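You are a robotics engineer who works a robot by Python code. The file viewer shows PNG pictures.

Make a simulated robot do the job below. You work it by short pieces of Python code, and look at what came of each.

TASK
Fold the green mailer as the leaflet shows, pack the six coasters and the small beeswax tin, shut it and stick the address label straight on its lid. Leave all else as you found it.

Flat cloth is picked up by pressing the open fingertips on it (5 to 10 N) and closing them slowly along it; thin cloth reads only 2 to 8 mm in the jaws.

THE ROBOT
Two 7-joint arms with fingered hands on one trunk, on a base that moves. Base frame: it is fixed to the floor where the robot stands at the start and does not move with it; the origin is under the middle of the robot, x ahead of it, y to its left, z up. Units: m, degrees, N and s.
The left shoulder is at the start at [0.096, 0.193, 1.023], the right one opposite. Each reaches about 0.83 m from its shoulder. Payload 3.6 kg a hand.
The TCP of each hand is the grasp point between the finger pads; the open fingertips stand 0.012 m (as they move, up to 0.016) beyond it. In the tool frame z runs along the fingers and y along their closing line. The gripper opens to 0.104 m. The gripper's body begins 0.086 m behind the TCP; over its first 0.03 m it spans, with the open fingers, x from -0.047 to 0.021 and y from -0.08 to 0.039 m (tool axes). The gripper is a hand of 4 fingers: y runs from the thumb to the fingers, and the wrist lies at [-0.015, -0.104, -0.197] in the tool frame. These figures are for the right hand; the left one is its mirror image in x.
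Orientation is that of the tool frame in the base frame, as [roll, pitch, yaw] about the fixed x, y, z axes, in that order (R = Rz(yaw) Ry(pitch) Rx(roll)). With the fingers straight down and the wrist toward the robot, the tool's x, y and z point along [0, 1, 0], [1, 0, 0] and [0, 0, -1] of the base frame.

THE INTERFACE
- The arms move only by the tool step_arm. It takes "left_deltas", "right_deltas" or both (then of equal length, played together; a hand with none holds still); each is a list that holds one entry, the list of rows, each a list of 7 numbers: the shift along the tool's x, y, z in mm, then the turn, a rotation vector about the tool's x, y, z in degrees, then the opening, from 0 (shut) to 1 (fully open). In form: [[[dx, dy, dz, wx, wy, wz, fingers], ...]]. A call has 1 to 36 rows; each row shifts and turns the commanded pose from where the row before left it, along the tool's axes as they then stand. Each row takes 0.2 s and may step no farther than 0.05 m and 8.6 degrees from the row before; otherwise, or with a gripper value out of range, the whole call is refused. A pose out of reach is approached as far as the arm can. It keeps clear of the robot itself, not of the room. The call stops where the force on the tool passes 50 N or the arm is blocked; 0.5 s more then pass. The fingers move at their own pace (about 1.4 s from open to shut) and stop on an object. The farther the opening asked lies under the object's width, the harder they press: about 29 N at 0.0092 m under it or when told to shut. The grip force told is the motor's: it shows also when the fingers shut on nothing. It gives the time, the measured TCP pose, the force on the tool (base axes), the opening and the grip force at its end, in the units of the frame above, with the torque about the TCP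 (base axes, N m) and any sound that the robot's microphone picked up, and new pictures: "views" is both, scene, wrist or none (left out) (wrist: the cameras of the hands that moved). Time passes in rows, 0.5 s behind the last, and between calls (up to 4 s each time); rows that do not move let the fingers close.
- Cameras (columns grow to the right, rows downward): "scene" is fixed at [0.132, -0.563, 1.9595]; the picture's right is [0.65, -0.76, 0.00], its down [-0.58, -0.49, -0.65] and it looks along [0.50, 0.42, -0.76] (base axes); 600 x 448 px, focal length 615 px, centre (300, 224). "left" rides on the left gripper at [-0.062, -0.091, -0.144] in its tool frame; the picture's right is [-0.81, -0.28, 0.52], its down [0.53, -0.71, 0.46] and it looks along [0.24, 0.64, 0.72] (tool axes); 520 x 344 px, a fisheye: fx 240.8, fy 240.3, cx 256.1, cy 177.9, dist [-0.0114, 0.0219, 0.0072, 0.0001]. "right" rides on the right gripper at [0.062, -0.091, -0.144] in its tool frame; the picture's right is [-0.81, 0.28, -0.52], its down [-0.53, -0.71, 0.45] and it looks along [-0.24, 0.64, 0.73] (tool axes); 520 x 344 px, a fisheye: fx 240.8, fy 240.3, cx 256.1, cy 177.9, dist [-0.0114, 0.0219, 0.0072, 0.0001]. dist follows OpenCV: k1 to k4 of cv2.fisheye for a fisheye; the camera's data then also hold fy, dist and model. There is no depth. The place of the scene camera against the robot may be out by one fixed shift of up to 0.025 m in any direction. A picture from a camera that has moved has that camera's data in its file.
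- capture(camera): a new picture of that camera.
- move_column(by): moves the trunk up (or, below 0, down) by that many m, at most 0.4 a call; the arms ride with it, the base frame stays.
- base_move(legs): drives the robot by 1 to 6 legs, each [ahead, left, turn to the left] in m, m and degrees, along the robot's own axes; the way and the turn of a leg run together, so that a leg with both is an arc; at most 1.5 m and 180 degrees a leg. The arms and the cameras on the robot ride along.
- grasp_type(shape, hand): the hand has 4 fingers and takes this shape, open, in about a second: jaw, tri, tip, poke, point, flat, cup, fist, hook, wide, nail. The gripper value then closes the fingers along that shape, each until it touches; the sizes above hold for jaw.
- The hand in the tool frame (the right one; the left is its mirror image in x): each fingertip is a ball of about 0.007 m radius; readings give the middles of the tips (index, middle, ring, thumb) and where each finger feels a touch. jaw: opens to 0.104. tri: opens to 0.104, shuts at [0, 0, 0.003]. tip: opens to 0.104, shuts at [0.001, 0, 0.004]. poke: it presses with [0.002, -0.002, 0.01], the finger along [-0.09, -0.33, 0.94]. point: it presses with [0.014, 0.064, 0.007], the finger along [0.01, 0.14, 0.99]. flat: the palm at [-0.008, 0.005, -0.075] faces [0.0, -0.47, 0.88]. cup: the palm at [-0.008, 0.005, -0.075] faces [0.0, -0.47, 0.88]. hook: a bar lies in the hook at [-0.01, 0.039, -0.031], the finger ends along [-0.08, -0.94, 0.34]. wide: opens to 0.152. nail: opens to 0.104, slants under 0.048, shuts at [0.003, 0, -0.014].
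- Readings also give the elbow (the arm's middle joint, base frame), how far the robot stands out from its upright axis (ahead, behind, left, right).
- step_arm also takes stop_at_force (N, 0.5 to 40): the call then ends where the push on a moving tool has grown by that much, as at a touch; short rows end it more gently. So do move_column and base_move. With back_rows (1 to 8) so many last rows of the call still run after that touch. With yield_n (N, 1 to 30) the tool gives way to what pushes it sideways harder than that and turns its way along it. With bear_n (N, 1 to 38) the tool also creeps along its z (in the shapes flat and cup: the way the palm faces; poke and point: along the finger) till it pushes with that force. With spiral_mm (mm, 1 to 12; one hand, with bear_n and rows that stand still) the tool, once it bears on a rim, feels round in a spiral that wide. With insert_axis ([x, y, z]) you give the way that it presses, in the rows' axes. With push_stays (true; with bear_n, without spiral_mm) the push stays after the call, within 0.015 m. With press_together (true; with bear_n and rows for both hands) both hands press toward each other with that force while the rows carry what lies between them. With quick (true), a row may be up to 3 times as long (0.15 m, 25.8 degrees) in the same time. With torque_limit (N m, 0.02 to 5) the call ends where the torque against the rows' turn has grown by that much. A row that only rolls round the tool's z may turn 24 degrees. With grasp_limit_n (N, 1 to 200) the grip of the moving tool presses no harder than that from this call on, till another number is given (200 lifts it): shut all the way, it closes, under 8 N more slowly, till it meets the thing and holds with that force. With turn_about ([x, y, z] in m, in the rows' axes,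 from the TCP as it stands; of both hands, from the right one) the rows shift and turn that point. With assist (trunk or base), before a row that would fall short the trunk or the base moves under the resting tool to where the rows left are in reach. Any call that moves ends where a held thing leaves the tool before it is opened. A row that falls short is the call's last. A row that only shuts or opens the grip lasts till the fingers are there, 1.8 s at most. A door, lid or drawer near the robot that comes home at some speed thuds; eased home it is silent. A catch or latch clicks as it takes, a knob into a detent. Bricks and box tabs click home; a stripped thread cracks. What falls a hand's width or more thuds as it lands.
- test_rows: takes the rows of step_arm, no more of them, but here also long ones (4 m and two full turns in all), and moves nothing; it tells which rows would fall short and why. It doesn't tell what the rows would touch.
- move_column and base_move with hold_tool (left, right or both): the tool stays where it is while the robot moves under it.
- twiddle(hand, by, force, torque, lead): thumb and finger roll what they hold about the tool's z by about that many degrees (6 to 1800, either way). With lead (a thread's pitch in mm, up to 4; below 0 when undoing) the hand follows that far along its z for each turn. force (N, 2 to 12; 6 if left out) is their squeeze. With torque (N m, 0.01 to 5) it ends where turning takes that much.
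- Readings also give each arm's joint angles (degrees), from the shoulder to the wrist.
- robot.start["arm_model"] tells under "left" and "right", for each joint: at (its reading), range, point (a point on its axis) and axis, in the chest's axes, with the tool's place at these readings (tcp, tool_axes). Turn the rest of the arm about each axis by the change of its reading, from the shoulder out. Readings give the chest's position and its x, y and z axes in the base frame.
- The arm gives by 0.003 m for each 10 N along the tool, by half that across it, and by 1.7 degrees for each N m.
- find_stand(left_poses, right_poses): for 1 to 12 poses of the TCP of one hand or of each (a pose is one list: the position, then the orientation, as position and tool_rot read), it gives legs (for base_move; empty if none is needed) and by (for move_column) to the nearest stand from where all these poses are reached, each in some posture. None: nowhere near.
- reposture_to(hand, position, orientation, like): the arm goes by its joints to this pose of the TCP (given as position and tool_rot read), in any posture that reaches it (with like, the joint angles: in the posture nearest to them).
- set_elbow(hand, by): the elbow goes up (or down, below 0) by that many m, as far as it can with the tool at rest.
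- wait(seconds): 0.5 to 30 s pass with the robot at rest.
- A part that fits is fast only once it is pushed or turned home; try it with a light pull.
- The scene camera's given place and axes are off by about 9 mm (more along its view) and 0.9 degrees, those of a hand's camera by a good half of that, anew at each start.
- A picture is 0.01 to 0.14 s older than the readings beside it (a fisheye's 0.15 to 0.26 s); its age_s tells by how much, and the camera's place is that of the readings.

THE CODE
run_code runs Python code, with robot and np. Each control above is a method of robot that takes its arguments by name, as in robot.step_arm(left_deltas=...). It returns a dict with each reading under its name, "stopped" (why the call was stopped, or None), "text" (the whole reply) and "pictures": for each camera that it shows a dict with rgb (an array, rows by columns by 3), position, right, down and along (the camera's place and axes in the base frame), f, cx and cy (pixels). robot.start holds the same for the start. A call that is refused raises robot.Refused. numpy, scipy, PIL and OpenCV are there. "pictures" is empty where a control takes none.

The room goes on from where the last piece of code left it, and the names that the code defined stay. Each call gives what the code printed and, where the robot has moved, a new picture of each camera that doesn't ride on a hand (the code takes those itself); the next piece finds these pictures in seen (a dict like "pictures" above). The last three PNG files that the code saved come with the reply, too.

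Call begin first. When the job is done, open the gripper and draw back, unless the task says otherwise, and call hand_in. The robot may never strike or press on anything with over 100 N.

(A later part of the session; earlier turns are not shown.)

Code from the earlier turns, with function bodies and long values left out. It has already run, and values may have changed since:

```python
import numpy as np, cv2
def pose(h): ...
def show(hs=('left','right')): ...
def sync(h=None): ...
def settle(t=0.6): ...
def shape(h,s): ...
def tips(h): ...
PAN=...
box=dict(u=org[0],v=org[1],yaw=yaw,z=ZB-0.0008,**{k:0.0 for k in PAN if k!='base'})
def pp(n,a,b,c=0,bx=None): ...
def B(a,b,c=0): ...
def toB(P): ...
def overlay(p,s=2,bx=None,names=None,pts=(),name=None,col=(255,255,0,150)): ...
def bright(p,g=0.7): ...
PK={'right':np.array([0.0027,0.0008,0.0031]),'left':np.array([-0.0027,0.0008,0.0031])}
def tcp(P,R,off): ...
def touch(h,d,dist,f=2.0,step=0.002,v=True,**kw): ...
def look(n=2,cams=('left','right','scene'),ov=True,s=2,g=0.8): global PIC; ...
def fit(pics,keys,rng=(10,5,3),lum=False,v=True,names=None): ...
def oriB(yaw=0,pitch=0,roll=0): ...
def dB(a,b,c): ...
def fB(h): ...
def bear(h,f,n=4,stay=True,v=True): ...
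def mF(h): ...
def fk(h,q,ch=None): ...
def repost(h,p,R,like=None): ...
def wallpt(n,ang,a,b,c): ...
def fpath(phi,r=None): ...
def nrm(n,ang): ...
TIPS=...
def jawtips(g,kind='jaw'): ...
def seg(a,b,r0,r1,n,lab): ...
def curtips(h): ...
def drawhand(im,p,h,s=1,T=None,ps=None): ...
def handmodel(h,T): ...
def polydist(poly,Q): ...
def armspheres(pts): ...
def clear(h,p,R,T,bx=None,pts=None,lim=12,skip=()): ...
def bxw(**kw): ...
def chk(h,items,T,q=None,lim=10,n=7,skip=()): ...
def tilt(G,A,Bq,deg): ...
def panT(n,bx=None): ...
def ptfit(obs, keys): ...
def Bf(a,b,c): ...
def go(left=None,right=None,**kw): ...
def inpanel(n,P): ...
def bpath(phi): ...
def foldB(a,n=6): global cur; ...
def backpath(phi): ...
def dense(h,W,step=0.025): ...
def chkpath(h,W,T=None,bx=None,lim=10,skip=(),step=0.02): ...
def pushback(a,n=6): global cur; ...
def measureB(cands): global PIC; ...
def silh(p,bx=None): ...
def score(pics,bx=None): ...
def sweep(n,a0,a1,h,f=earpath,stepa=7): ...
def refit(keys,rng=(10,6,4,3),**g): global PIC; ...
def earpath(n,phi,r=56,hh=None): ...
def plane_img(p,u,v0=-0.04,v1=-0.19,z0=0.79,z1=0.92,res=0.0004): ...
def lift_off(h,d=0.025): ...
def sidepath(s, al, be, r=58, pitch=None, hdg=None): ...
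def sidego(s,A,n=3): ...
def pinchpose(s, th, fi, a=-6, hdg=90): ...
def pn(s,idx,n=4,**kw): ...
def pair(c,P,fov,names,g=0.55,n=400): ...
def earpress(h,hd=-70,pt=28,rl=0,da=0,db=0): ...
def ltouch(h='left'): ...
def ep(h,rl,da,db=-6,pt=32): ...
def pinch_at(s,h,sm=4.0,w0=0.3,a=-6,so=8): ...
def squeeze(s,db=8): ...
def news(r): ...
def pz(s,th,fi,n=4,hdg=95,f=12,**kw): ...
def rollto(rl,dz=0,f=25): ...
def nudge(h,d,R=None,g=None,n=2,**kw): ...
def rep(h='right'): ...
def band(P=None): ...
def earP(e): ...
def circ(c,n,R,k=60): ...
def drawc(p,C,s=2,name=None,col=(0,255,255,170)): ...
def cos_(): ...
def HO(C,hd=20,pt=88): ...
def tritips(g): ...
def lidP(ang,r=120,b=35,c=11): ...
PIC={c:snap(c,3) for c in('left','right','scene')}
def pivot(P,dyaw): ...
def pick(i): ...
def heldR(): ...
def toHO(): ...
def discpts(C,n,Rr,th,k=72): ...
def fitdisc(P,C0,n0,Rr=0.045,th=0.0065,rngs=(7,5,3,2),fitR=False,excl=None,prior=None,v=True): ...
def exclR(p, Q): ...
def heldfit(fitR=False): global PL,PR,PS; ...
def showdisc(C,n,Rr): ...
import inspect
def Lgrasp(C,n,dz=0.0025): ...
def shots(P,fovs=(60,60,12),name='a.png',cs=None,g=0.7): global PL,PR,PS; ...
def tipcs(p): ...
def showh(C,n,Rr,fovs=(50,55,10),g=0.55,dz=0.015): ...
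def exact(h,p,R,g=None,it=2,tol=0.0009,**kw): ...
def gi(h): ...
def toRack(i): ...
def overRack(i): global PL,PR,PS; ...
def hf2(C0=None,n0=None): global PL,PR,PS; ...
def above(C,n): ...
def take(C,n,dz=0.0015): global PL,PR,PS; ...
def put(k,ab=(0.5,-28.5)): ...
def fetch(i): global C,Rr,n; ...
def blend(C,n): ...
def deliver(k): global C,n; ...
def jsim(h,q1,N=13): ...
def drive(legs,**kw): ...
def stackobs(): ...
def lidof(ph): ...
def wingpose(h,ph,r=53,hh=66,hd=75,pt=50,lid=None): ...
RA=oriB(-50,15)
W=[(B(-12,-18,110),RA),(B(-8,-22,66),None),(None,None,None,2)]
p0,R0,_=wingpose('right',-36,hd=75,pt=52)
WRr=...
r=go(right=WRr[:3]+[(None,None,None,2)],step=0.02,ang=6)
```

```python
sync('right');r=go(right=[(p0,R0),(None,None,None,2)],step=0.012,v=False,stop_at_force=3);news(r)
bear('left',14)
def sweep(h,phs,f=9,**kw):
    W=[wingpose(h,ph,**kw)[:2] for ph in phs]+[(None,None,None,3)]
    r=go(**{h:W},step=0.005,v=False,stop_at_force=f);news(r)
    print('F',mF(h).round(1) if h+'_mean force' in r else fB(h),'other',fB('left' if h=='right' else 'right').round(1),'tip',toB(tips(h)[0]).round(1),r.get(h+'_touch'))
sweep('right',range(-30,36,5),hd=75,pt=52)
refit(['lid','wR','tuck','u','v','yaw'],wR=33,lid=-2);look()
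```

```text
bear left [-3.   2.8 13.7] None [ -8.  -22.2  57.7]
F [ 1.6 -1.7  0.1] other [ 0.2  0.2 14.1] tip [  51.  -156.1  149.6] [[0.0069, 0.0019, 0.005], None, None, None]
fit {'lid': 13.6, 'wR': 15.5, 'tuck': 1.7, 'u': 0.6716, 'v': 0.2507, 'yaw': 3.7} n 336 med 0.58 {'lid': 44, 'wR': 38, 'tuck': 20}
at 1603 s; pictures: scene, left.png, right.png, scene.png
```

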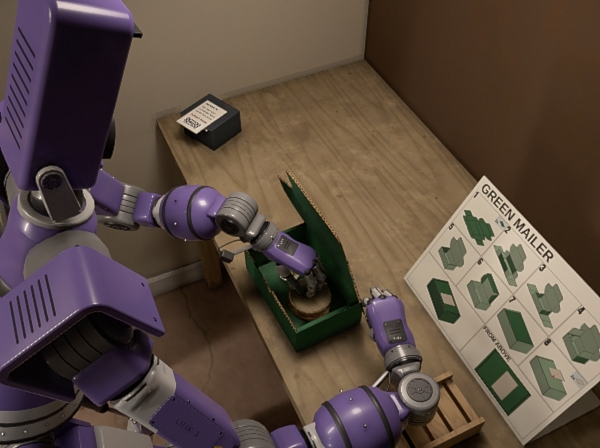

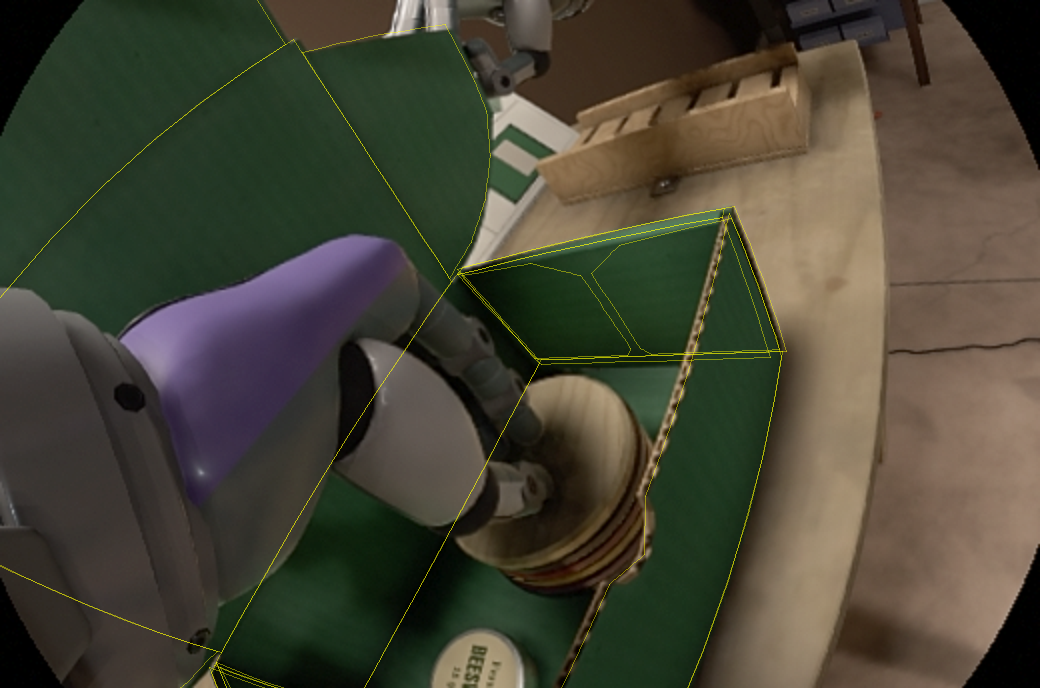

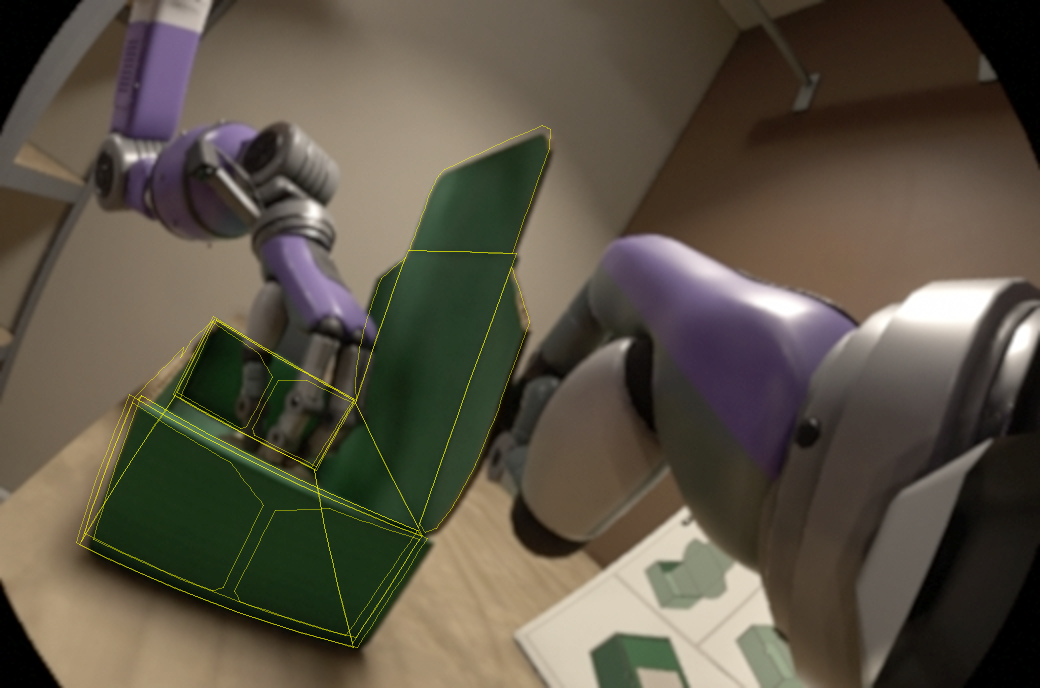

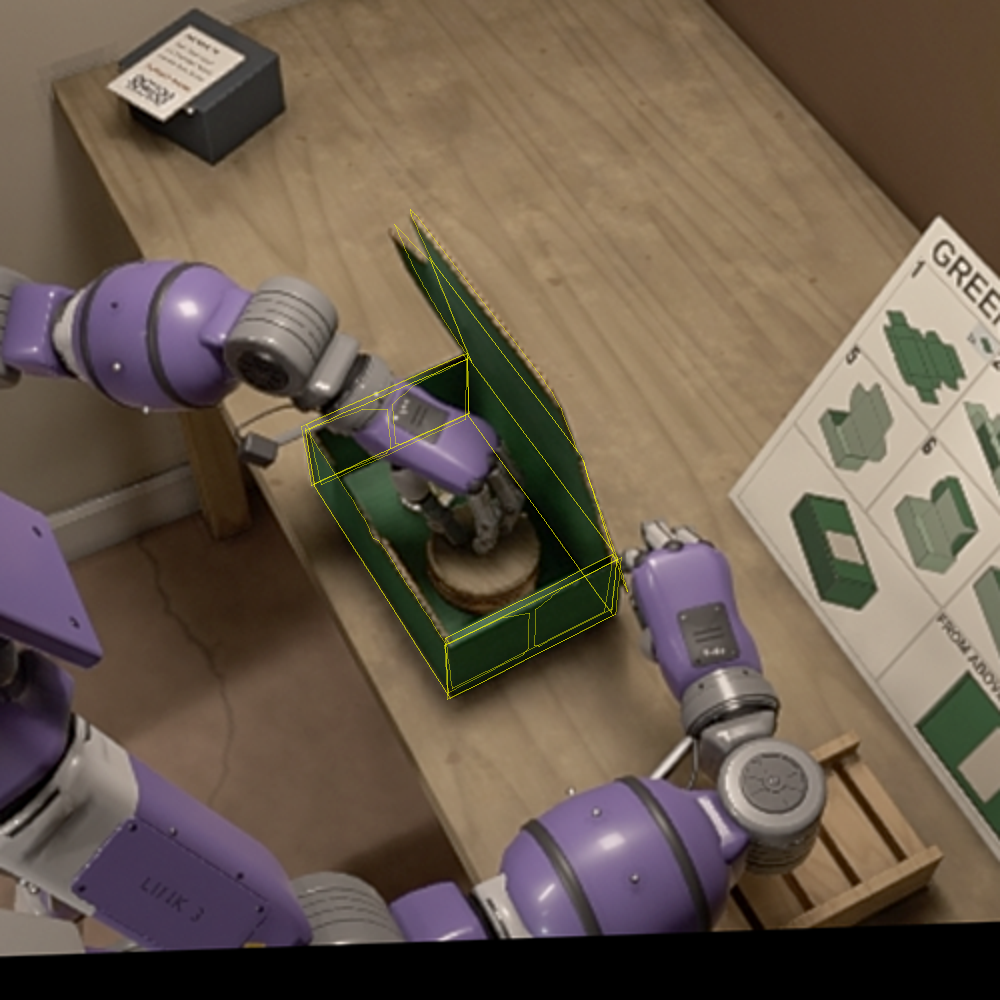

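```python
print(clear('left',*pose('left'),curtips('left'),box,None,25,skip=('stack',)))
sweep('right',range(30,-31,-10),hd=75,pt=52)
refit(['lid','wR','tuck'],wR=0,lid=-8)
for hd,pt,a in ((-15,5,28),(-15,0,25),(-25,0,28),(0,0,25),(-15,-8,22)):
    chk('left',[((hd,pt,a,l),B(a,-15,57),oriB(hd,pt),bxw(wR=128,lid=l)) for l in (0,)],jawtips(0.08),lim=30,skip=('stack',))
```

```text
[]
F [-0. -0. -0.] other [ 0.2 -0.7 13.2] tip [ 120.7 -153.   138.8] None
fit {'lid': -11.1, 'wR': 25.9, 'tuck': 1.7} n 249 med 0.55 {'lid': 19, 'wR': 8, 'tuck': 0}
(-15, 5, 28, 0) ikerr 0 [ 40   5 -37 108  -5 -82  28] elb [0.38 0.45 0.93] lid/middle:-2 lid/ring:-2 B/middle:0 B/ring:4 lid/index:8 B/index:10 lid/palm:17
(-15, 0, 25, 0) ikerr 0 [ 43   5 -38 106  -1 -87  28] elb [0.4  0.45 0.94] lid/middle:-2 B/middle:-1 lid/ring:-1 B/ring:2 lid/index:8 B/index:9 lid/palm:14
(-25, 0, 28, 0) ikerr 0 [ 46   8 -38 106   9 -83  21] elb [0.41 0.47 0.95] lid/ring:-7 lid/middle:-4 B/middle:-3 B/ring:-2 lid/palm:7 B/index:9 lid/index:9
(0, 0, 25, 0) ikerr 0 [ 42  -1 -38 104 -13 -92  39] elb [0.39 0.42 0.94] lid/middle:-1 B/middle:0 lid/index:5 lid/ring:5 B/index:6 B/ring:7 lid/palm:21
(-15, -8, 22, 0) ikerr 0 [ 49   4 -38 102   6 -94  29] elb [0.43 0.45 0.95] lid/ring:-3 B/middle:-2 B/ring:-2 lid/middle:-2 lid/palm:7 B/index:8 lid/index:8
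at 1608 s; pictures: scene
```

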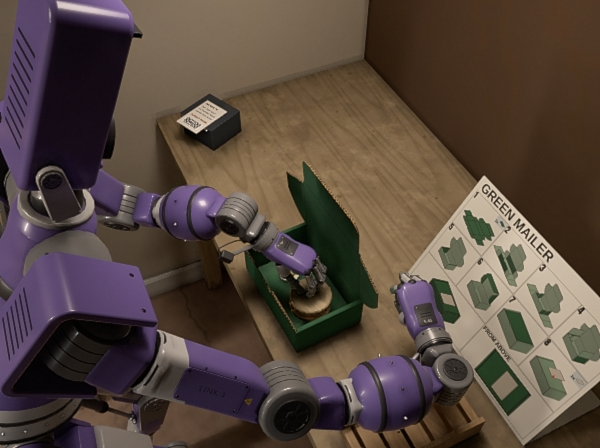

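```python
for l0 in (0,6):
    box.update(lid=l0,wR=0,wL=0,tuck=2);fit(PIC,['lid','wR','tuck','wL'],rng=(10,6,4,3),lum=True)
overlay(bright(PIC['right'],0.8),2,name='right.png',col=(255,255,0,110))
def contact_h(h,p,R,T,pan='lid',bx=None):
    P,r,l=handmodel(h,T);W=p+P@R.T;Tn=panT(pan,bx or box);Q=(W-Tn[:3,3])@Tn[:3,:3]*1000
    d=np.hypot(polydist(PAN[pan][2],Q[:,:2]),Q[:,2])-r*1000-1.5;j=d.argmin();return round(d[j],1),l[j],Q[j].round()
for hd,pt,ro,a,b in ((-85,10,-12,8,-8),(-85,10,-18,5,-8),(-70,5,-15,8,-8),(-60,0,-12,10,-10),(-45,-10,-10,10,-10)):
    p,R=B(a,b,58),oriB(hd,pt,ro);print((hd,pt,ro,a,b),[contact_h('left',p,R,jawtips(0.08),bx=bxw(lid=l)) for l in (0,5)])
    chk('left',[('',p,R,bxw(wR=128,lid=-3))],jawtips(0.08),lim=25,skip=('stack',))
```

```text
fit {'lid': 3.8, 'wR': 4.0, 'tuck': 4.1, 'wL': 1.5} n 321 med 0.55 {'lid': 38, 'wR': 24, 'tuck': 32, 'wL': 13}
fit {'lid': 3.8, 'wR': 4.0, 'tuck': 4.0, 'wL': 1.5} n 321 med 0.53 {'lid': 37, 'wR': 24, 'tuck': 32, 'wL': 14}
(-85, 10, -12, 8, -8) [(np.float64(-12.9), np.str_('wrist'), array([303., 133.,  29.])), (np.float64(-21.8), np.str_('wrist'), array([305., 133.,  16.]))]
 ikerr 0 [ 55  15 -31  84  71 -81 -45] elb [0.45 0.51 0.98] wL/wrist:-12 lid/wrist:-6 tuck/wrist:-3 lid/cuff:1 wL/cuff:1 lid/palm:9 tuck/cuff:9
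(-85, 10, -18, 5, -8) [(np.float64(-21.4), np.str_('wrist'), array([297., 134.,  15.])), (np.float64(-28.8), np.str_('cuff'), array([278., 111.,   9.]))]
 ikerr 0 [ 56  13 -29  79  73 -85 -44] elb [0.46 0.5  0.98] wL/wrist:-27 lid/wrist:-16 lid/cuff:-12 wL/cuff:-12 tuck/wrist:-11 lid/palm:0 tuck/cuff:3
(-70, 5, -15, 8, -8) [(np.float64(3.1), np.str_('palm'), array([201.,   2.,  20.])), (np.float64(-8.2), np.str_('wrist'), array([315., 127.,  37.]))]
 ikerr 0 [ 53  18 -33  91  64 -77 -26] elb [0.44 0.52 0.98] lid/palm:6 lid/ring:10 wL/wrist:11 lid/wrist:12 B/ring:13 tuck/wrist:13 lid/cuff:19
(-60, 0, -12, 10, -10) [(np.float64(3.4), np.str_('palm'), array([202.,   0.,  20.])), (np.float64(-0.6), np.str_('palm'), array([204.,   0.,  16.]))]
 ikerr 0 [ 53  18 -37  96  54 -76 -12] elb [0.44 0.52 0.98] lid/palm:6 B/ring:8 lid/ring:8 B/middle:21 lid/middle:21
(-45, -10, -10, 10, -10) [(np.float64(0.6), np.str_('palm'), array([200.,   1.,  17.])), (np.float64(-3.1), np.str_('palm'), array([201.,   1.,  13.]))]
 ikerr 0 [ 55  14 -39  97  40 -85   5] elb [0.45 0.5  0.98] B/ring:4 lid/palm:4 lid/ring:4 B/middle:14 lid/middle:14
at 1608 s; pictures: right.png
```

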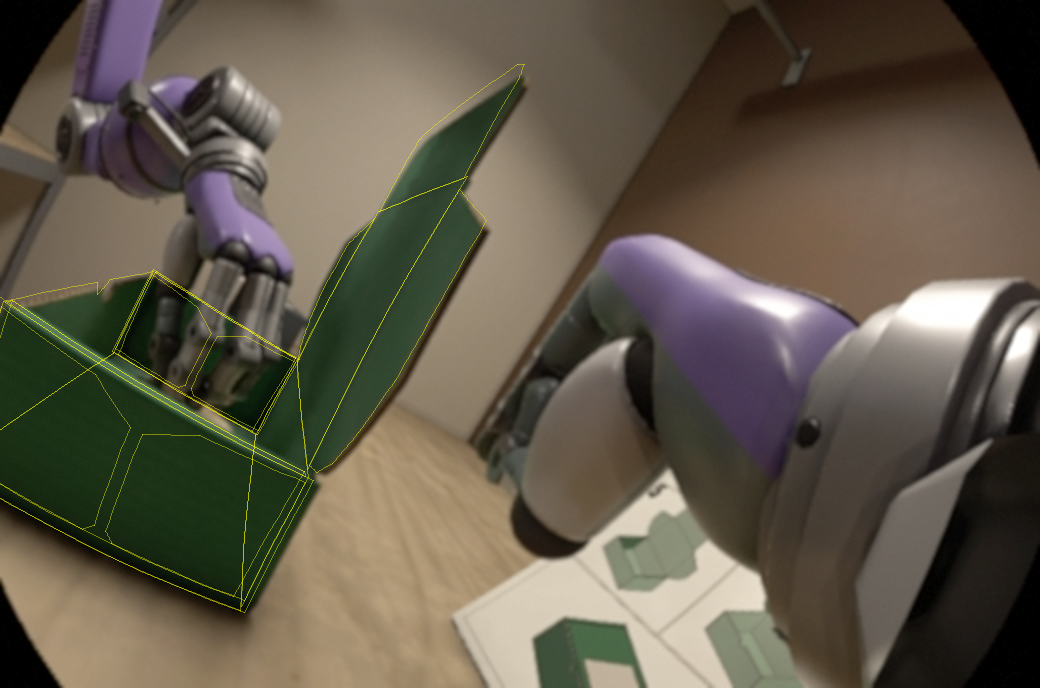

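```python
lift_off('left',0.02);shape('left','tri');settle();sync('left')
r=go(left=[(None,None,0.2,4),(None,None,None,3)],v=False)
pA,RA=B(12,-12,58),oriB(-62,0,-13)
print([contact_h('left',pA,RA,tritips(0.2),bx=bxw(lid=l)) for l in (0,4,8)])
chk('left',[('',pA,RA,bxw(wR=128,lid=0))],tritips(0.2),lim=25,skip=('stack',))
r=go(left=[(B(-5,-12,72),RA),(B(12,-12,68),RA),(None,None,None,2)],step=0.006,ang=4,v=False,stop_at_force=4);news(r);print(fB('left'),toB(pose('left')[0]))
r=touch('left',[0,0,-1],0.02,f=3,step=0.002,v=False);print(bool(r['stopped']),toB(pose('left')[0]))
bear('left',13);gi('left')
refit(['lid','wR','tuck','wL','u','v','yaw']);overlay(bright(PIC['right'],0.8),2,name='right.png',col=(255,255,0,110));print(contact_h('left',*pose('left'),curtips('left')))
```

```text
[(np.float64(0.0), np.str_('palm'), array([201.,  -3.,  17.])), (np.float64(-3.1), np.str_('palm'), array([202.,  -3.,  13.])), (np.float64(-6.2), np.str_('palm'), array([203.,  -3.,  10.]))]
 ikerr 0 [ 54  17 -36  93  55 -77 -15] elb [0.45 0.52 0.98] lid/palm:1 lid/ring:5 tuck/wrist:11 B/ring:14 lid/wrist:14 wL/wrist:16 B/middle:18
[-0.3 -0.   0.2] [  9.727  -11.1945  68.6   ]
True [ 10.0523 -10.6429  57.6   ]
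bear left [ 0.3 -0.7 13.3] None [ 10.3 -13.3  55.7]
left w 21.8 gf 0.1 F [ 0.3 -0.7 13.3] [[-7.2, 16.9, 4.0], [8.8, 15.2, 3.2], [-0.3, -18.5, 3.9]] [None, [0.0132, 0.0136, 0.0098], None, None]
fit {'lid': 1.5, 'wR': 7.6, 'tuck': 3.9, 'wL': -7.3, 'u': 0.6739, 'v': 0.2513, 'yaw': 3.9} n 345 med 0.39 {'lid': 31, 'wR': 27, 'tuck': 30, 'wL': 5}
(np.float64(3.6), np.str_('palm'), array([200.,  -4.,  20.]))
at 1621 s; pictures: scene, right.png
```

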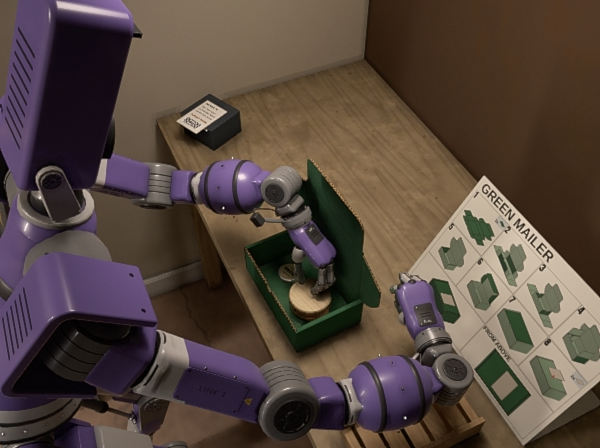

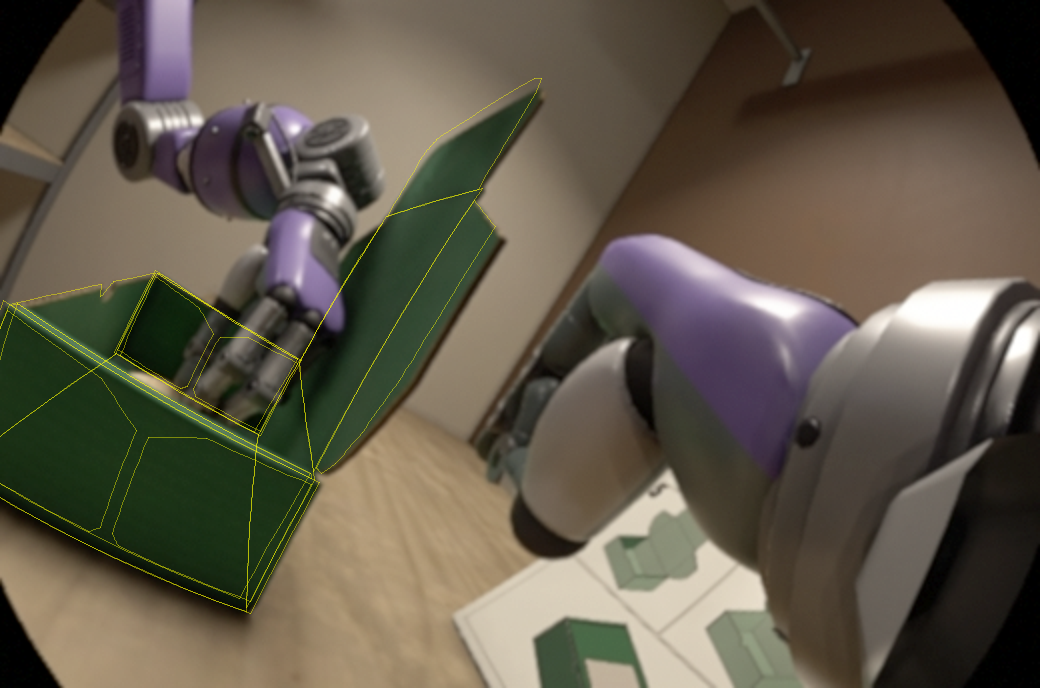

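```python
sweep('right',range(-20,71,5),hd=75,pt=52,lid=2.5)
refit(['lid','wR','tuck','u','v','yaw'],wR=68,lid=3);look()
```

```text
F [ 1.5 -1.7  0.1] other [-1.1 -0.5 14. ] tip [  24.7 -139.2  144.4] [[0.0053, 0.0016, 0.0098], None, None, None]
fit {'lid': 2.6, 'wR': 73.9, 'tuck': 2.0, 'u': 0.6727, 'v': 0.2531, 'yaw': 3.7} n 287 med 0.64 {'lid': 19, 'wR': 15, 'tuck': 28}
at 1628 s; pictures: scene, left.png, right.png, scene.png
```

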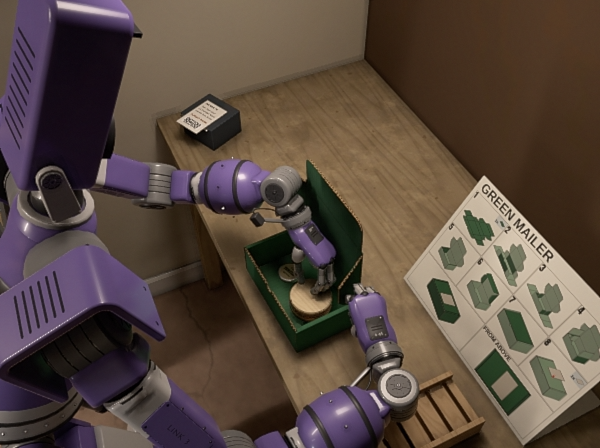

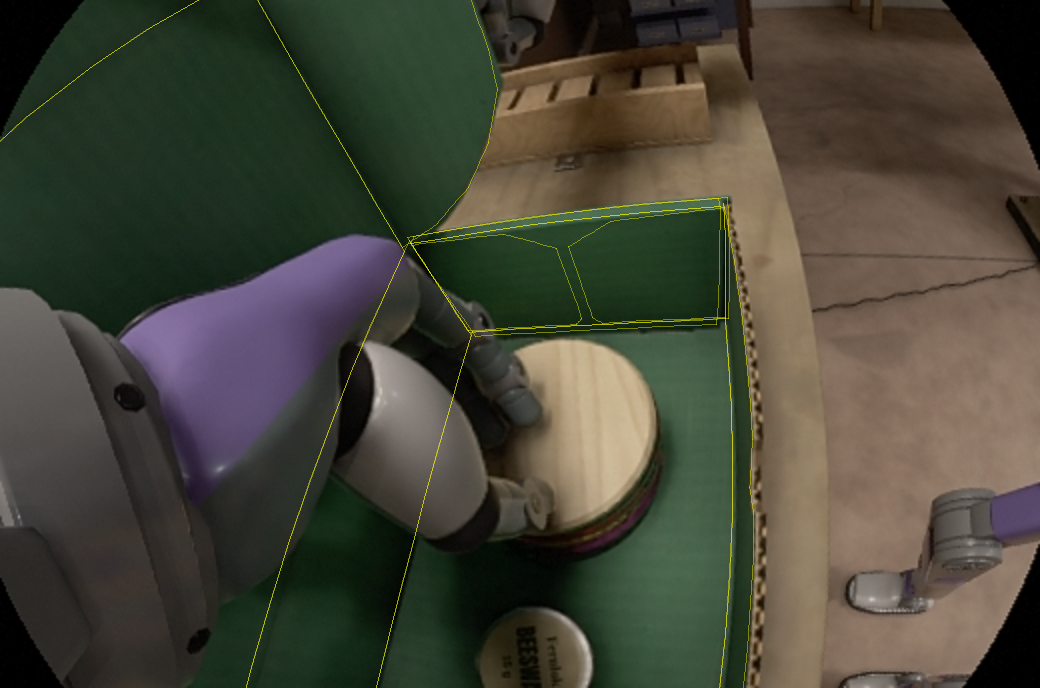

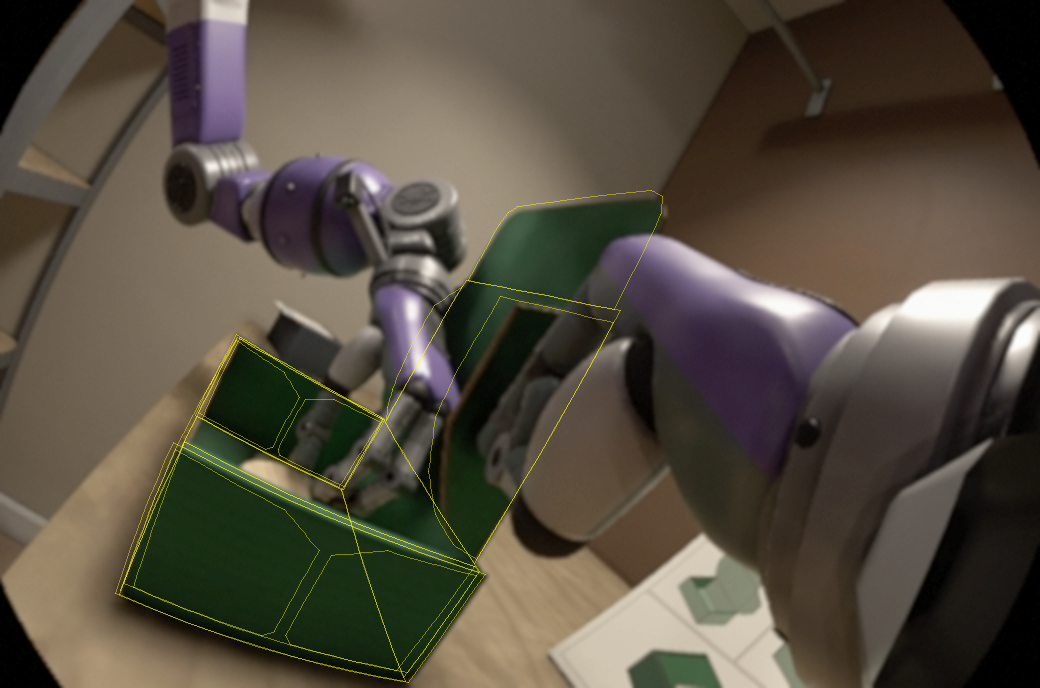

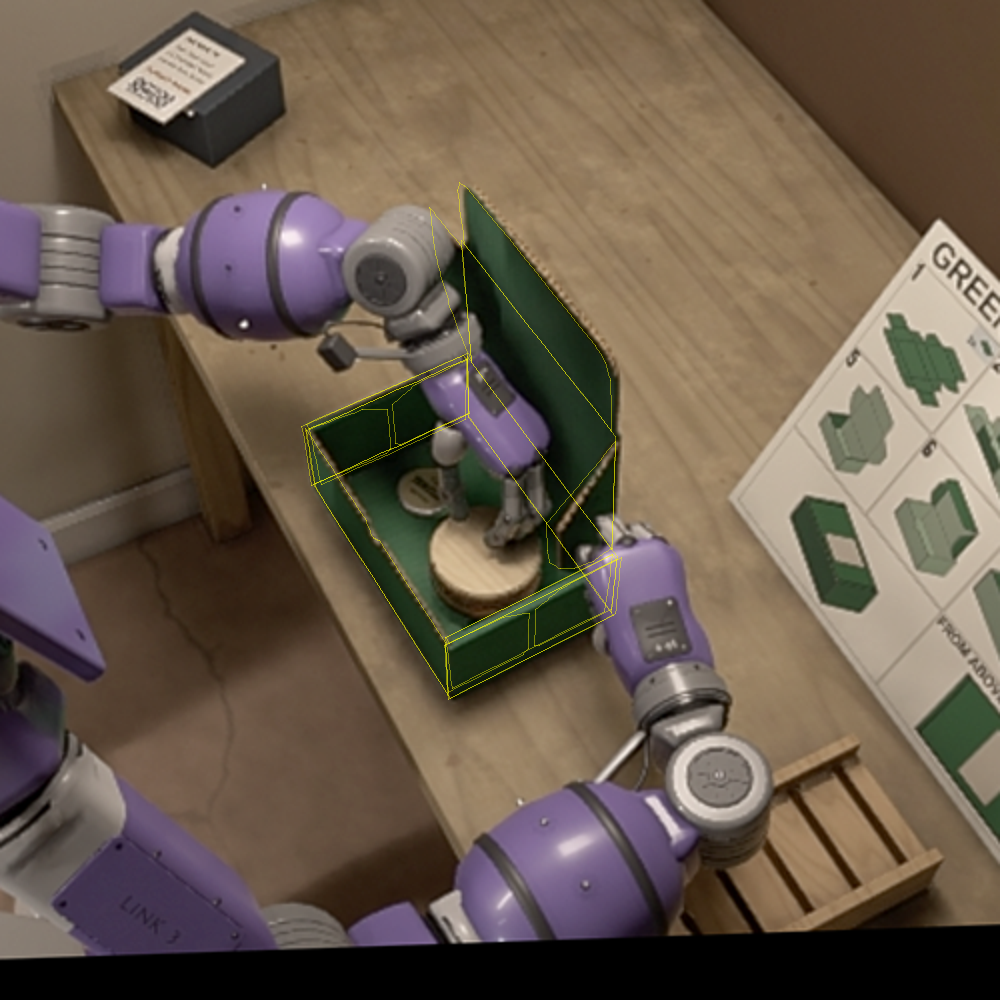

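```python
sweep('right',range(75,101,5),hd=75,pt=52,lid=2)
sweep('right',range(104,125,4),hd=75,pt=52,lid=1)
refit(['lid','wR','tuck'],wR=120,lid=0);look()
```

```text
F [ 0.2 -1.4 -0.4] other [-1.2 -0.1 13.2] tip [  19.3 -110.6  145.6] [[0.0037, 0.0042, 0.0105], None, None, None]
F [-0.5 -2.1  0.2] other [ 1.   0.2 13.1] tip [ 26.4 -87.4 147.4] [[-0.0033, 0.0019, 0.0105], None, None, None]
fit {'lid': -0.7, 'wR': 117.1, 'tuck': 3.0} n 242 med 0.51 {'lid': 24, 'wR': 15, 'tuck': 32}
at 1634 s; pictures: scene, left.png, right.png, scene.png
```

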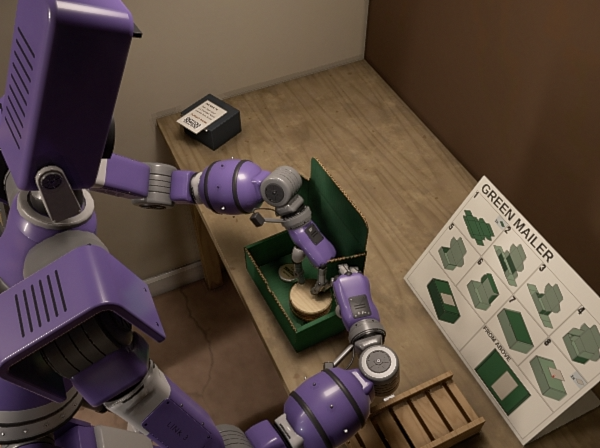

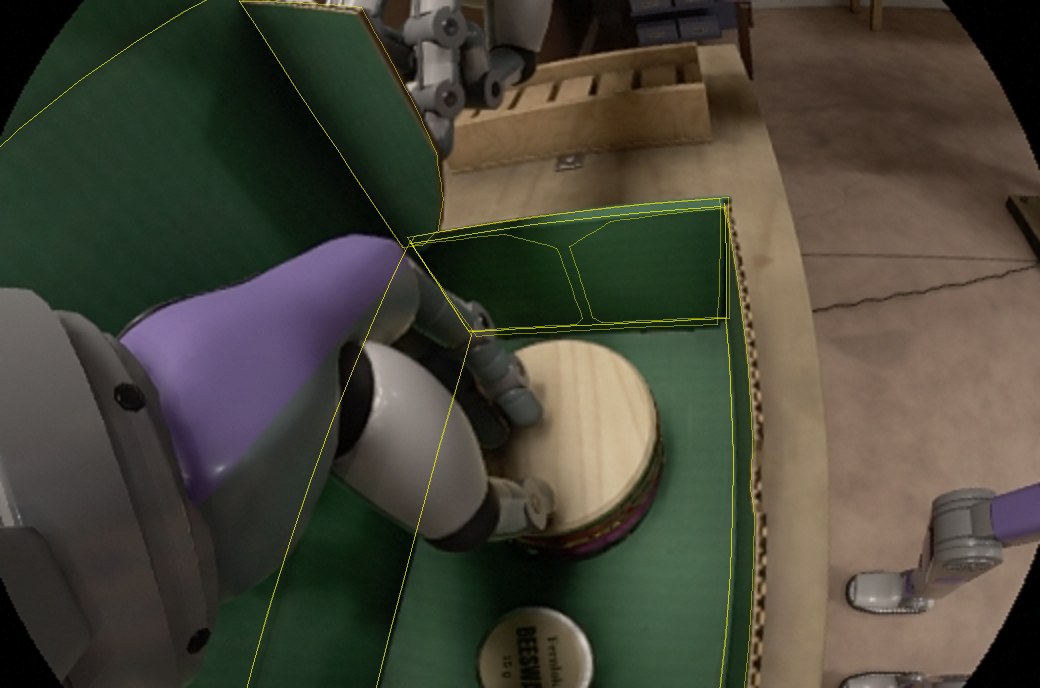

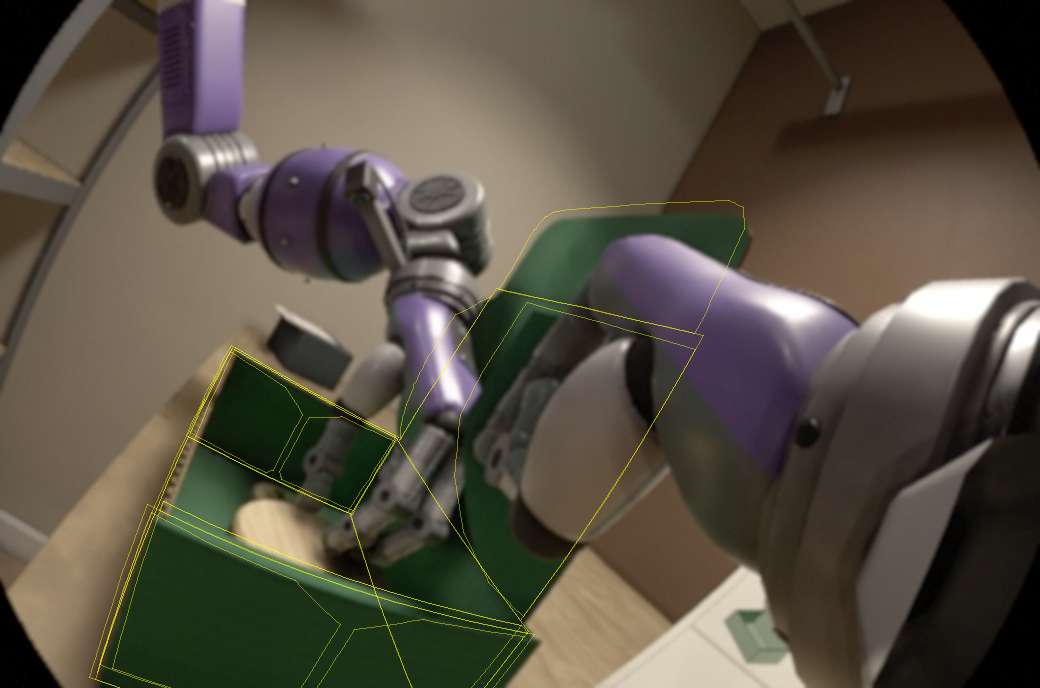

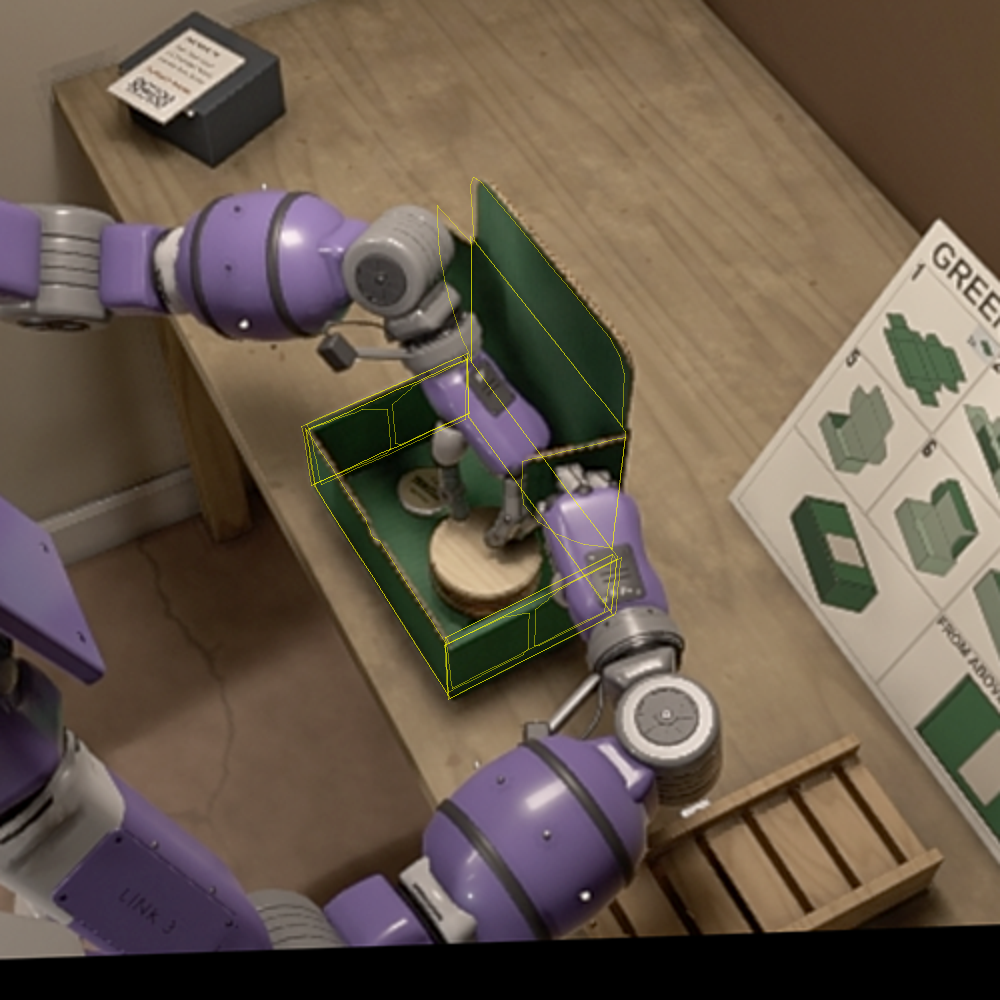

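```python
sweep('right',[127,130],hd=75,pt=52,lid=1.5)
refit(['lid','wR','tuck'],wR=122,lid=-1)
sweep('right',range(120,59,-10),hd=75,pt=52,lid=2);settle(1.0)
refit(['lid','wR','tuck'],wR=92,lid=1);look()
```

```text
F [-0.3 -1.6 -0. ] other [ 0.3  0.3 14.4] tip [ 28.6 -80.8 148. ] [[-0.0038, 0.0045, 0.01], None, None, None]
fit {'lid': -2.9, 'wR': 125.5, 'tuck': 3.8} n 249 med 0.52 {'lid': 24, 'wR': 21, 'tuck': 33}
F [-0.1 -0.1 -0.2] other [-0.2 -0.3 13.9] tip [  31.8 -143.9  147.5] None
fit {'lid': -1.5, 'wR': 89.4, 'tuck': 2.3} n 298 med 0.52 {'lid': 30, 'wR': 16, 'tuck': 35}
at 1642 s; pictures: scene, left.png, right.png, scene.png
```

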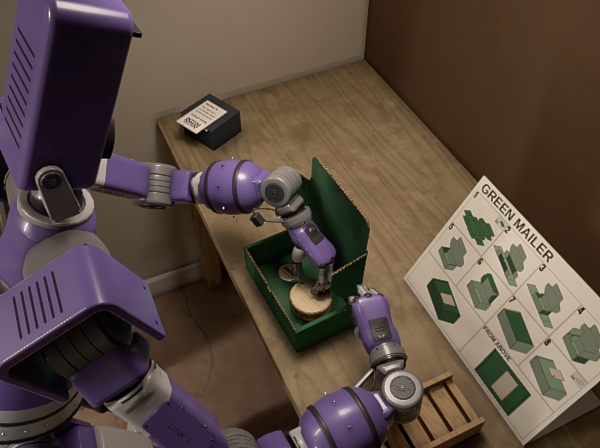

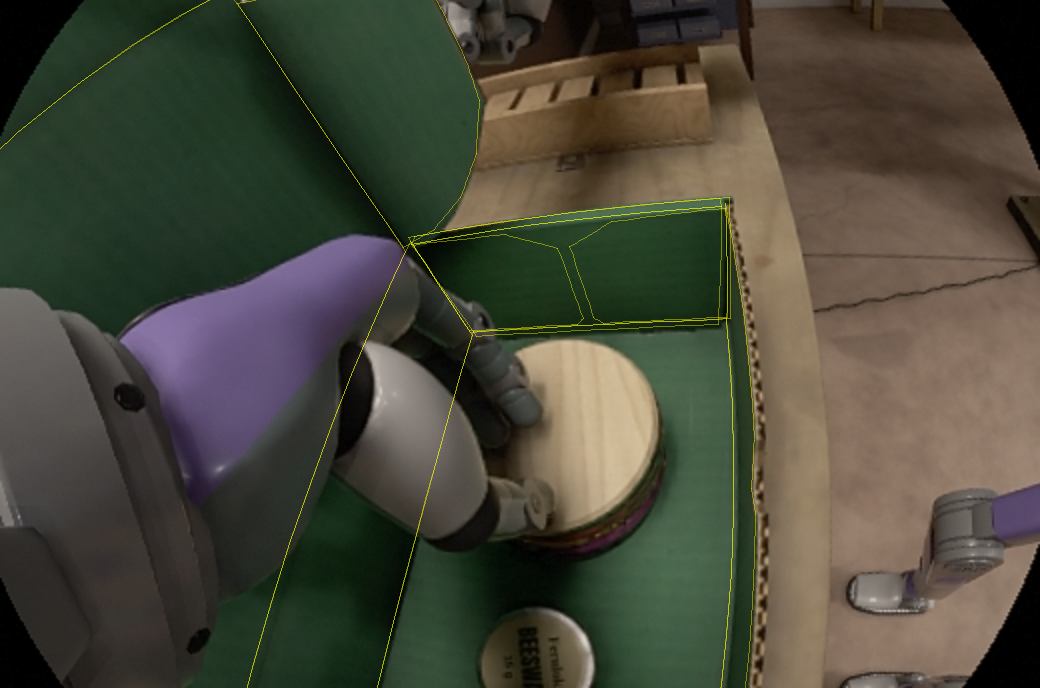

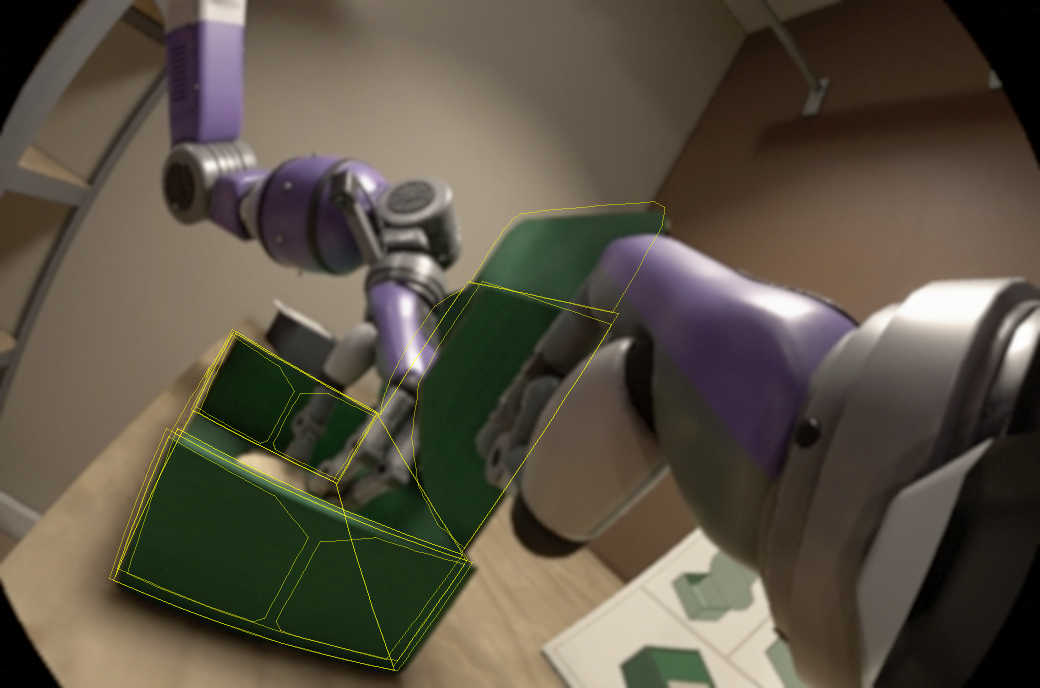

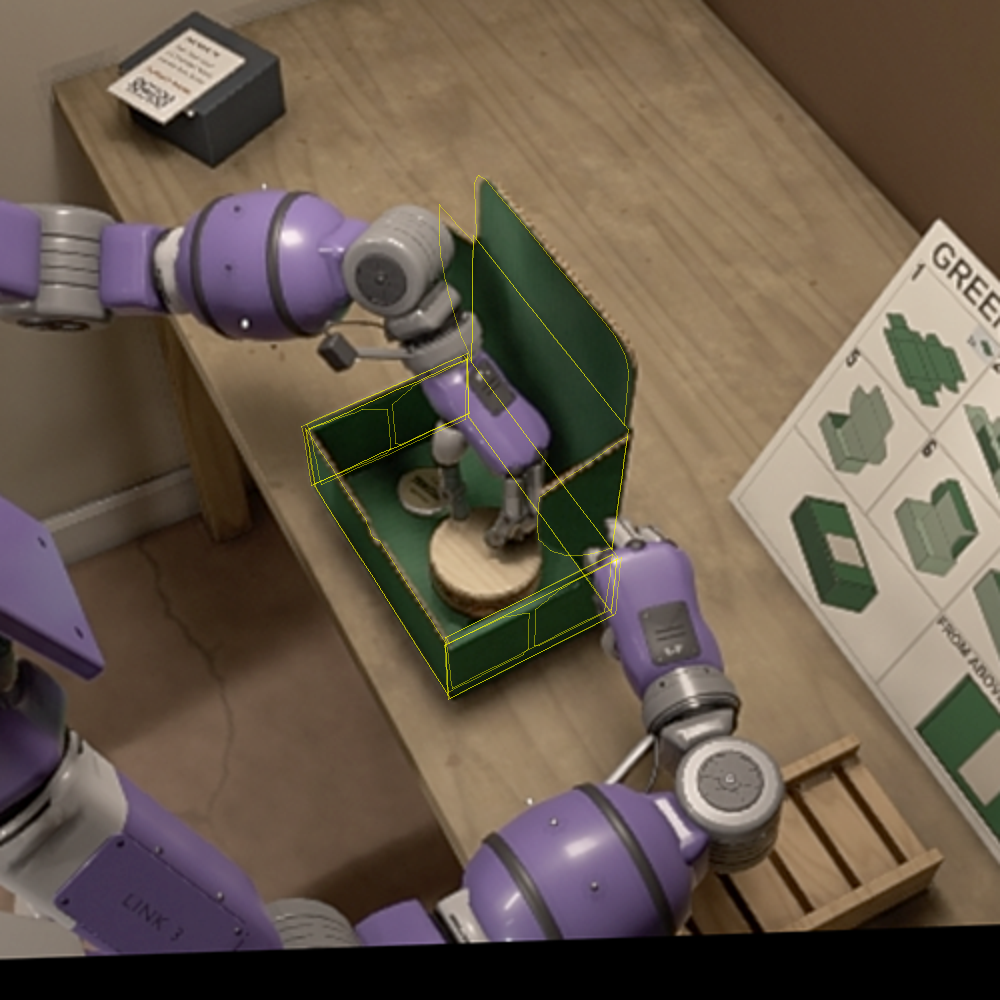

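```python
sweep('right',list(range(70,131,10))+[132,134],hd=75,pt=52,lid=1.5)
sweep('right',range(120,59,-10),hd=75,pt=52,lid=2);settle(1.0)
refit(['lid','wR','tuck'],wR=92,lid=-1)
q0=np.array([50,17,-36,93,55,-77,-15.])
for hd,pt,ro,a,b in ((62,0,13,10,-12),(50,-5,12,12,-12),(40,-10,10,12,-12),(30,-15,8,12,-15),(15,-20,0,12,-20),(0,-20,0,12,-25)):
    p,R=B(a,b,57),oriB(hd,pt,ro);print((hd,pt,ro,a,b),[contact_h('right',p,R,tritips(0.2),bx=bxw(lid=l)) for l in (0,)])
    chk('right',[('',p,R,bxw(wL=130,lid=0))],tritips(0.2),q=q0,lim=25,skip=('stack',))
```

```text
F [-0.6 -1.4  0.4] other [-0.5  1.  13.6] tip [ 26.5 -81.6 145.7] [None, [-0.0146, 0.0367, -0.0245], None, None]
F [ 0.1  0.2 -0.3] other [ 0.2  0.7 13.4] tip [  33.2 -143.2  148.6] None
fit {'lid': -1.6, 'wR': 94.8, 'tuck': 2.4} n 296 med 0.5 {'lid': 30, 'wR': 18, 'tuck': 33}
(62, 0, 13, 10, -12) [(np.float64(2.0), np.str_('palm'), array([200., -21.,  19.]))]
 ikerr 0 [ 56  18 -34  90  61 -80 -25] elb [ 0.45 -0.02  0.98] wR/cuff:-23 wR/wrist:0 lid/palm:3 wR/palm:3 lid/ring:7 B/ring:16 lid/wrist:19
(50, -5, 12, 12, -12) [(np.float64(-0.1), np.str_('palm'), array([200., -25.,  16.]))]
 ikerr 0 [ 55  18 -36  94  52 -81 -11] elb [ 0.45 -0.02  0.98] wR/cuff:-13 lid/palm:1 lid/ring:3 wR/wrist:6 wR/palm:9 B/middle:12 lid/middle:12
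(40, -10, 10, 12, -12) [(np.float64(-0.2), np.str_('palm'), array([199., -27.,  16.]))]
 ikerr 0 [ 55  16 -37  96  43 -85   1] elb [ 0.45 -0.01  0.98] lid/palm:0 wR/cuff:1 lid/ring:3 B/middle:7 lid/middle:8 B/ring:12 wR/wrist:16
(30, -15, 8, 12, -15) [(np.float64(-1.0), np.str_('palm'), array([198., -33.,  16.]))]
 ikerr 0 [ 56  14 -38  96  36 -90  11] elb [0.46 0.   0.98] lid/palm:0 lid/ring:1 B/middle:3 lid/middle:4 B/ring:12 wR/cuff:12 B/index:17
(15, -20, 0, 12, -20) [(np.float64(0.9), np.str_('middle'), array([157., -17.,  12.]))]
 ikerr 0 [  57    9  -40   96   23 -100   25] elb [0.46 0.03 0.98] B/middle:0 lid/middle:2 lid/palm:3 lid/ring:4 B/index:10 lid/index:11 B/ring:16
(0, -20, 0, 12, -25) [(np.float64(1.7), np.str_('middle'), array([157., -35.,  12.]))]
 ikerr 0 [  55    7  -38   97   16 -103   36] elb [0.45 0.04 0.97] B/middle:1 lid/middle:2 B/index:6 lid/index:7 lid/palm:9 lid/ring:10 B/ring:22
at 1651 s; pictures: scene
```

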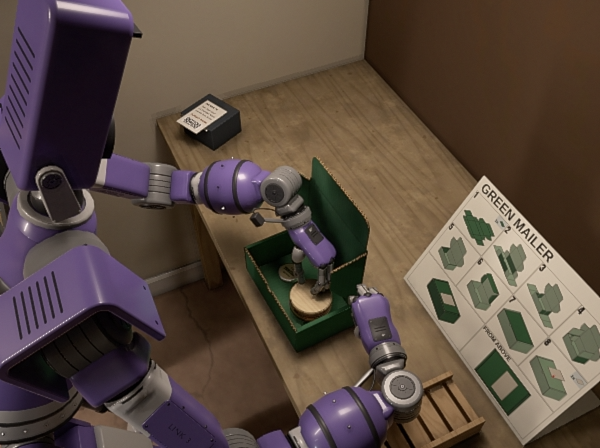

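```python
lift_off('left',0.015)
WL=[(B(-20,0,90),oriB(-55,5,-3)),(B(-35,40,150),oriB(-45,15)),(B(-30,190,160),oriB(-35,25)),(None,None,None,2)]
chkpath('left',WL,lim=20)
WRr=[(B(10,-185,150),oriB(65,40)),(B(-45,-170,150),oriB(40,15)),(None,None,None,2)]
chkpath('right',WRr,T=TIPS['poke'],lim=25)
r=go(left=WL,right=WRr,step=0.015,ang=5,v=False);news(r)
shape('right','tri');shape('left','poke');settle();sync()
r=go(right=[(None,None,0.2,4),(None,None,None,3)],v=False,grasp_limit_n=200);show()
pA,RA=B(11,-13,68),oriB(32,-15,9)
WRr=[(B(-62,-120,135),oriB(32,0)),(B(-55,-20,130),oriB(32,-5,3)),(B(-10,-13,85),RA),(pA,RA),(None,None,None,2)]
chkpath('right',WRr,lim=20,step=0.01)
```

```text
n 16 ikerr 0 elb v 0.55..0.68 [  6  50   4 138  49 -46   4] []
n 9 ikerr 0 elb v -0.19..-0.12 [ 25  53  -8 131  62 -57  -6] []
left p [0.6309 0.441  0.9603] z [ 0.36 -0.22 -0.9 ] y [ 0.77 -0.47  0.43] F [-0.6  0.7  0.5] w 0.0 gf 0.1 elb [0.24 0.7  1.05] q [  6  55   2 138  47 -42   8]
right p [0.637  0.0818 0.9512] z [ 0.19  0.18 -0.97] y [0.7  0.67 0.26] F [0.8 0.7 0.1] w 0.0194 gf 0.1 elb [ 0.31 -0.21  1.07] q [ 28  61 -15 131  63 -50  -1]
n 29 ikerr 0 elb v -0.20..-0.02 [ 61  19 -44  97  44 -87  15] [(1, 26, 'lid/palm'), (3, 26, 'lid/ring'), (5, 26, 'B/middle'), (5, 26, 'lid/middle'), (9, 26, 'stack/middletip'), (12, 26, 'stack/indextip'), (14, 26, 'stack/middle'), (15, 5, 'wR/middle')]
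at 1665 s; pictures: scene
```

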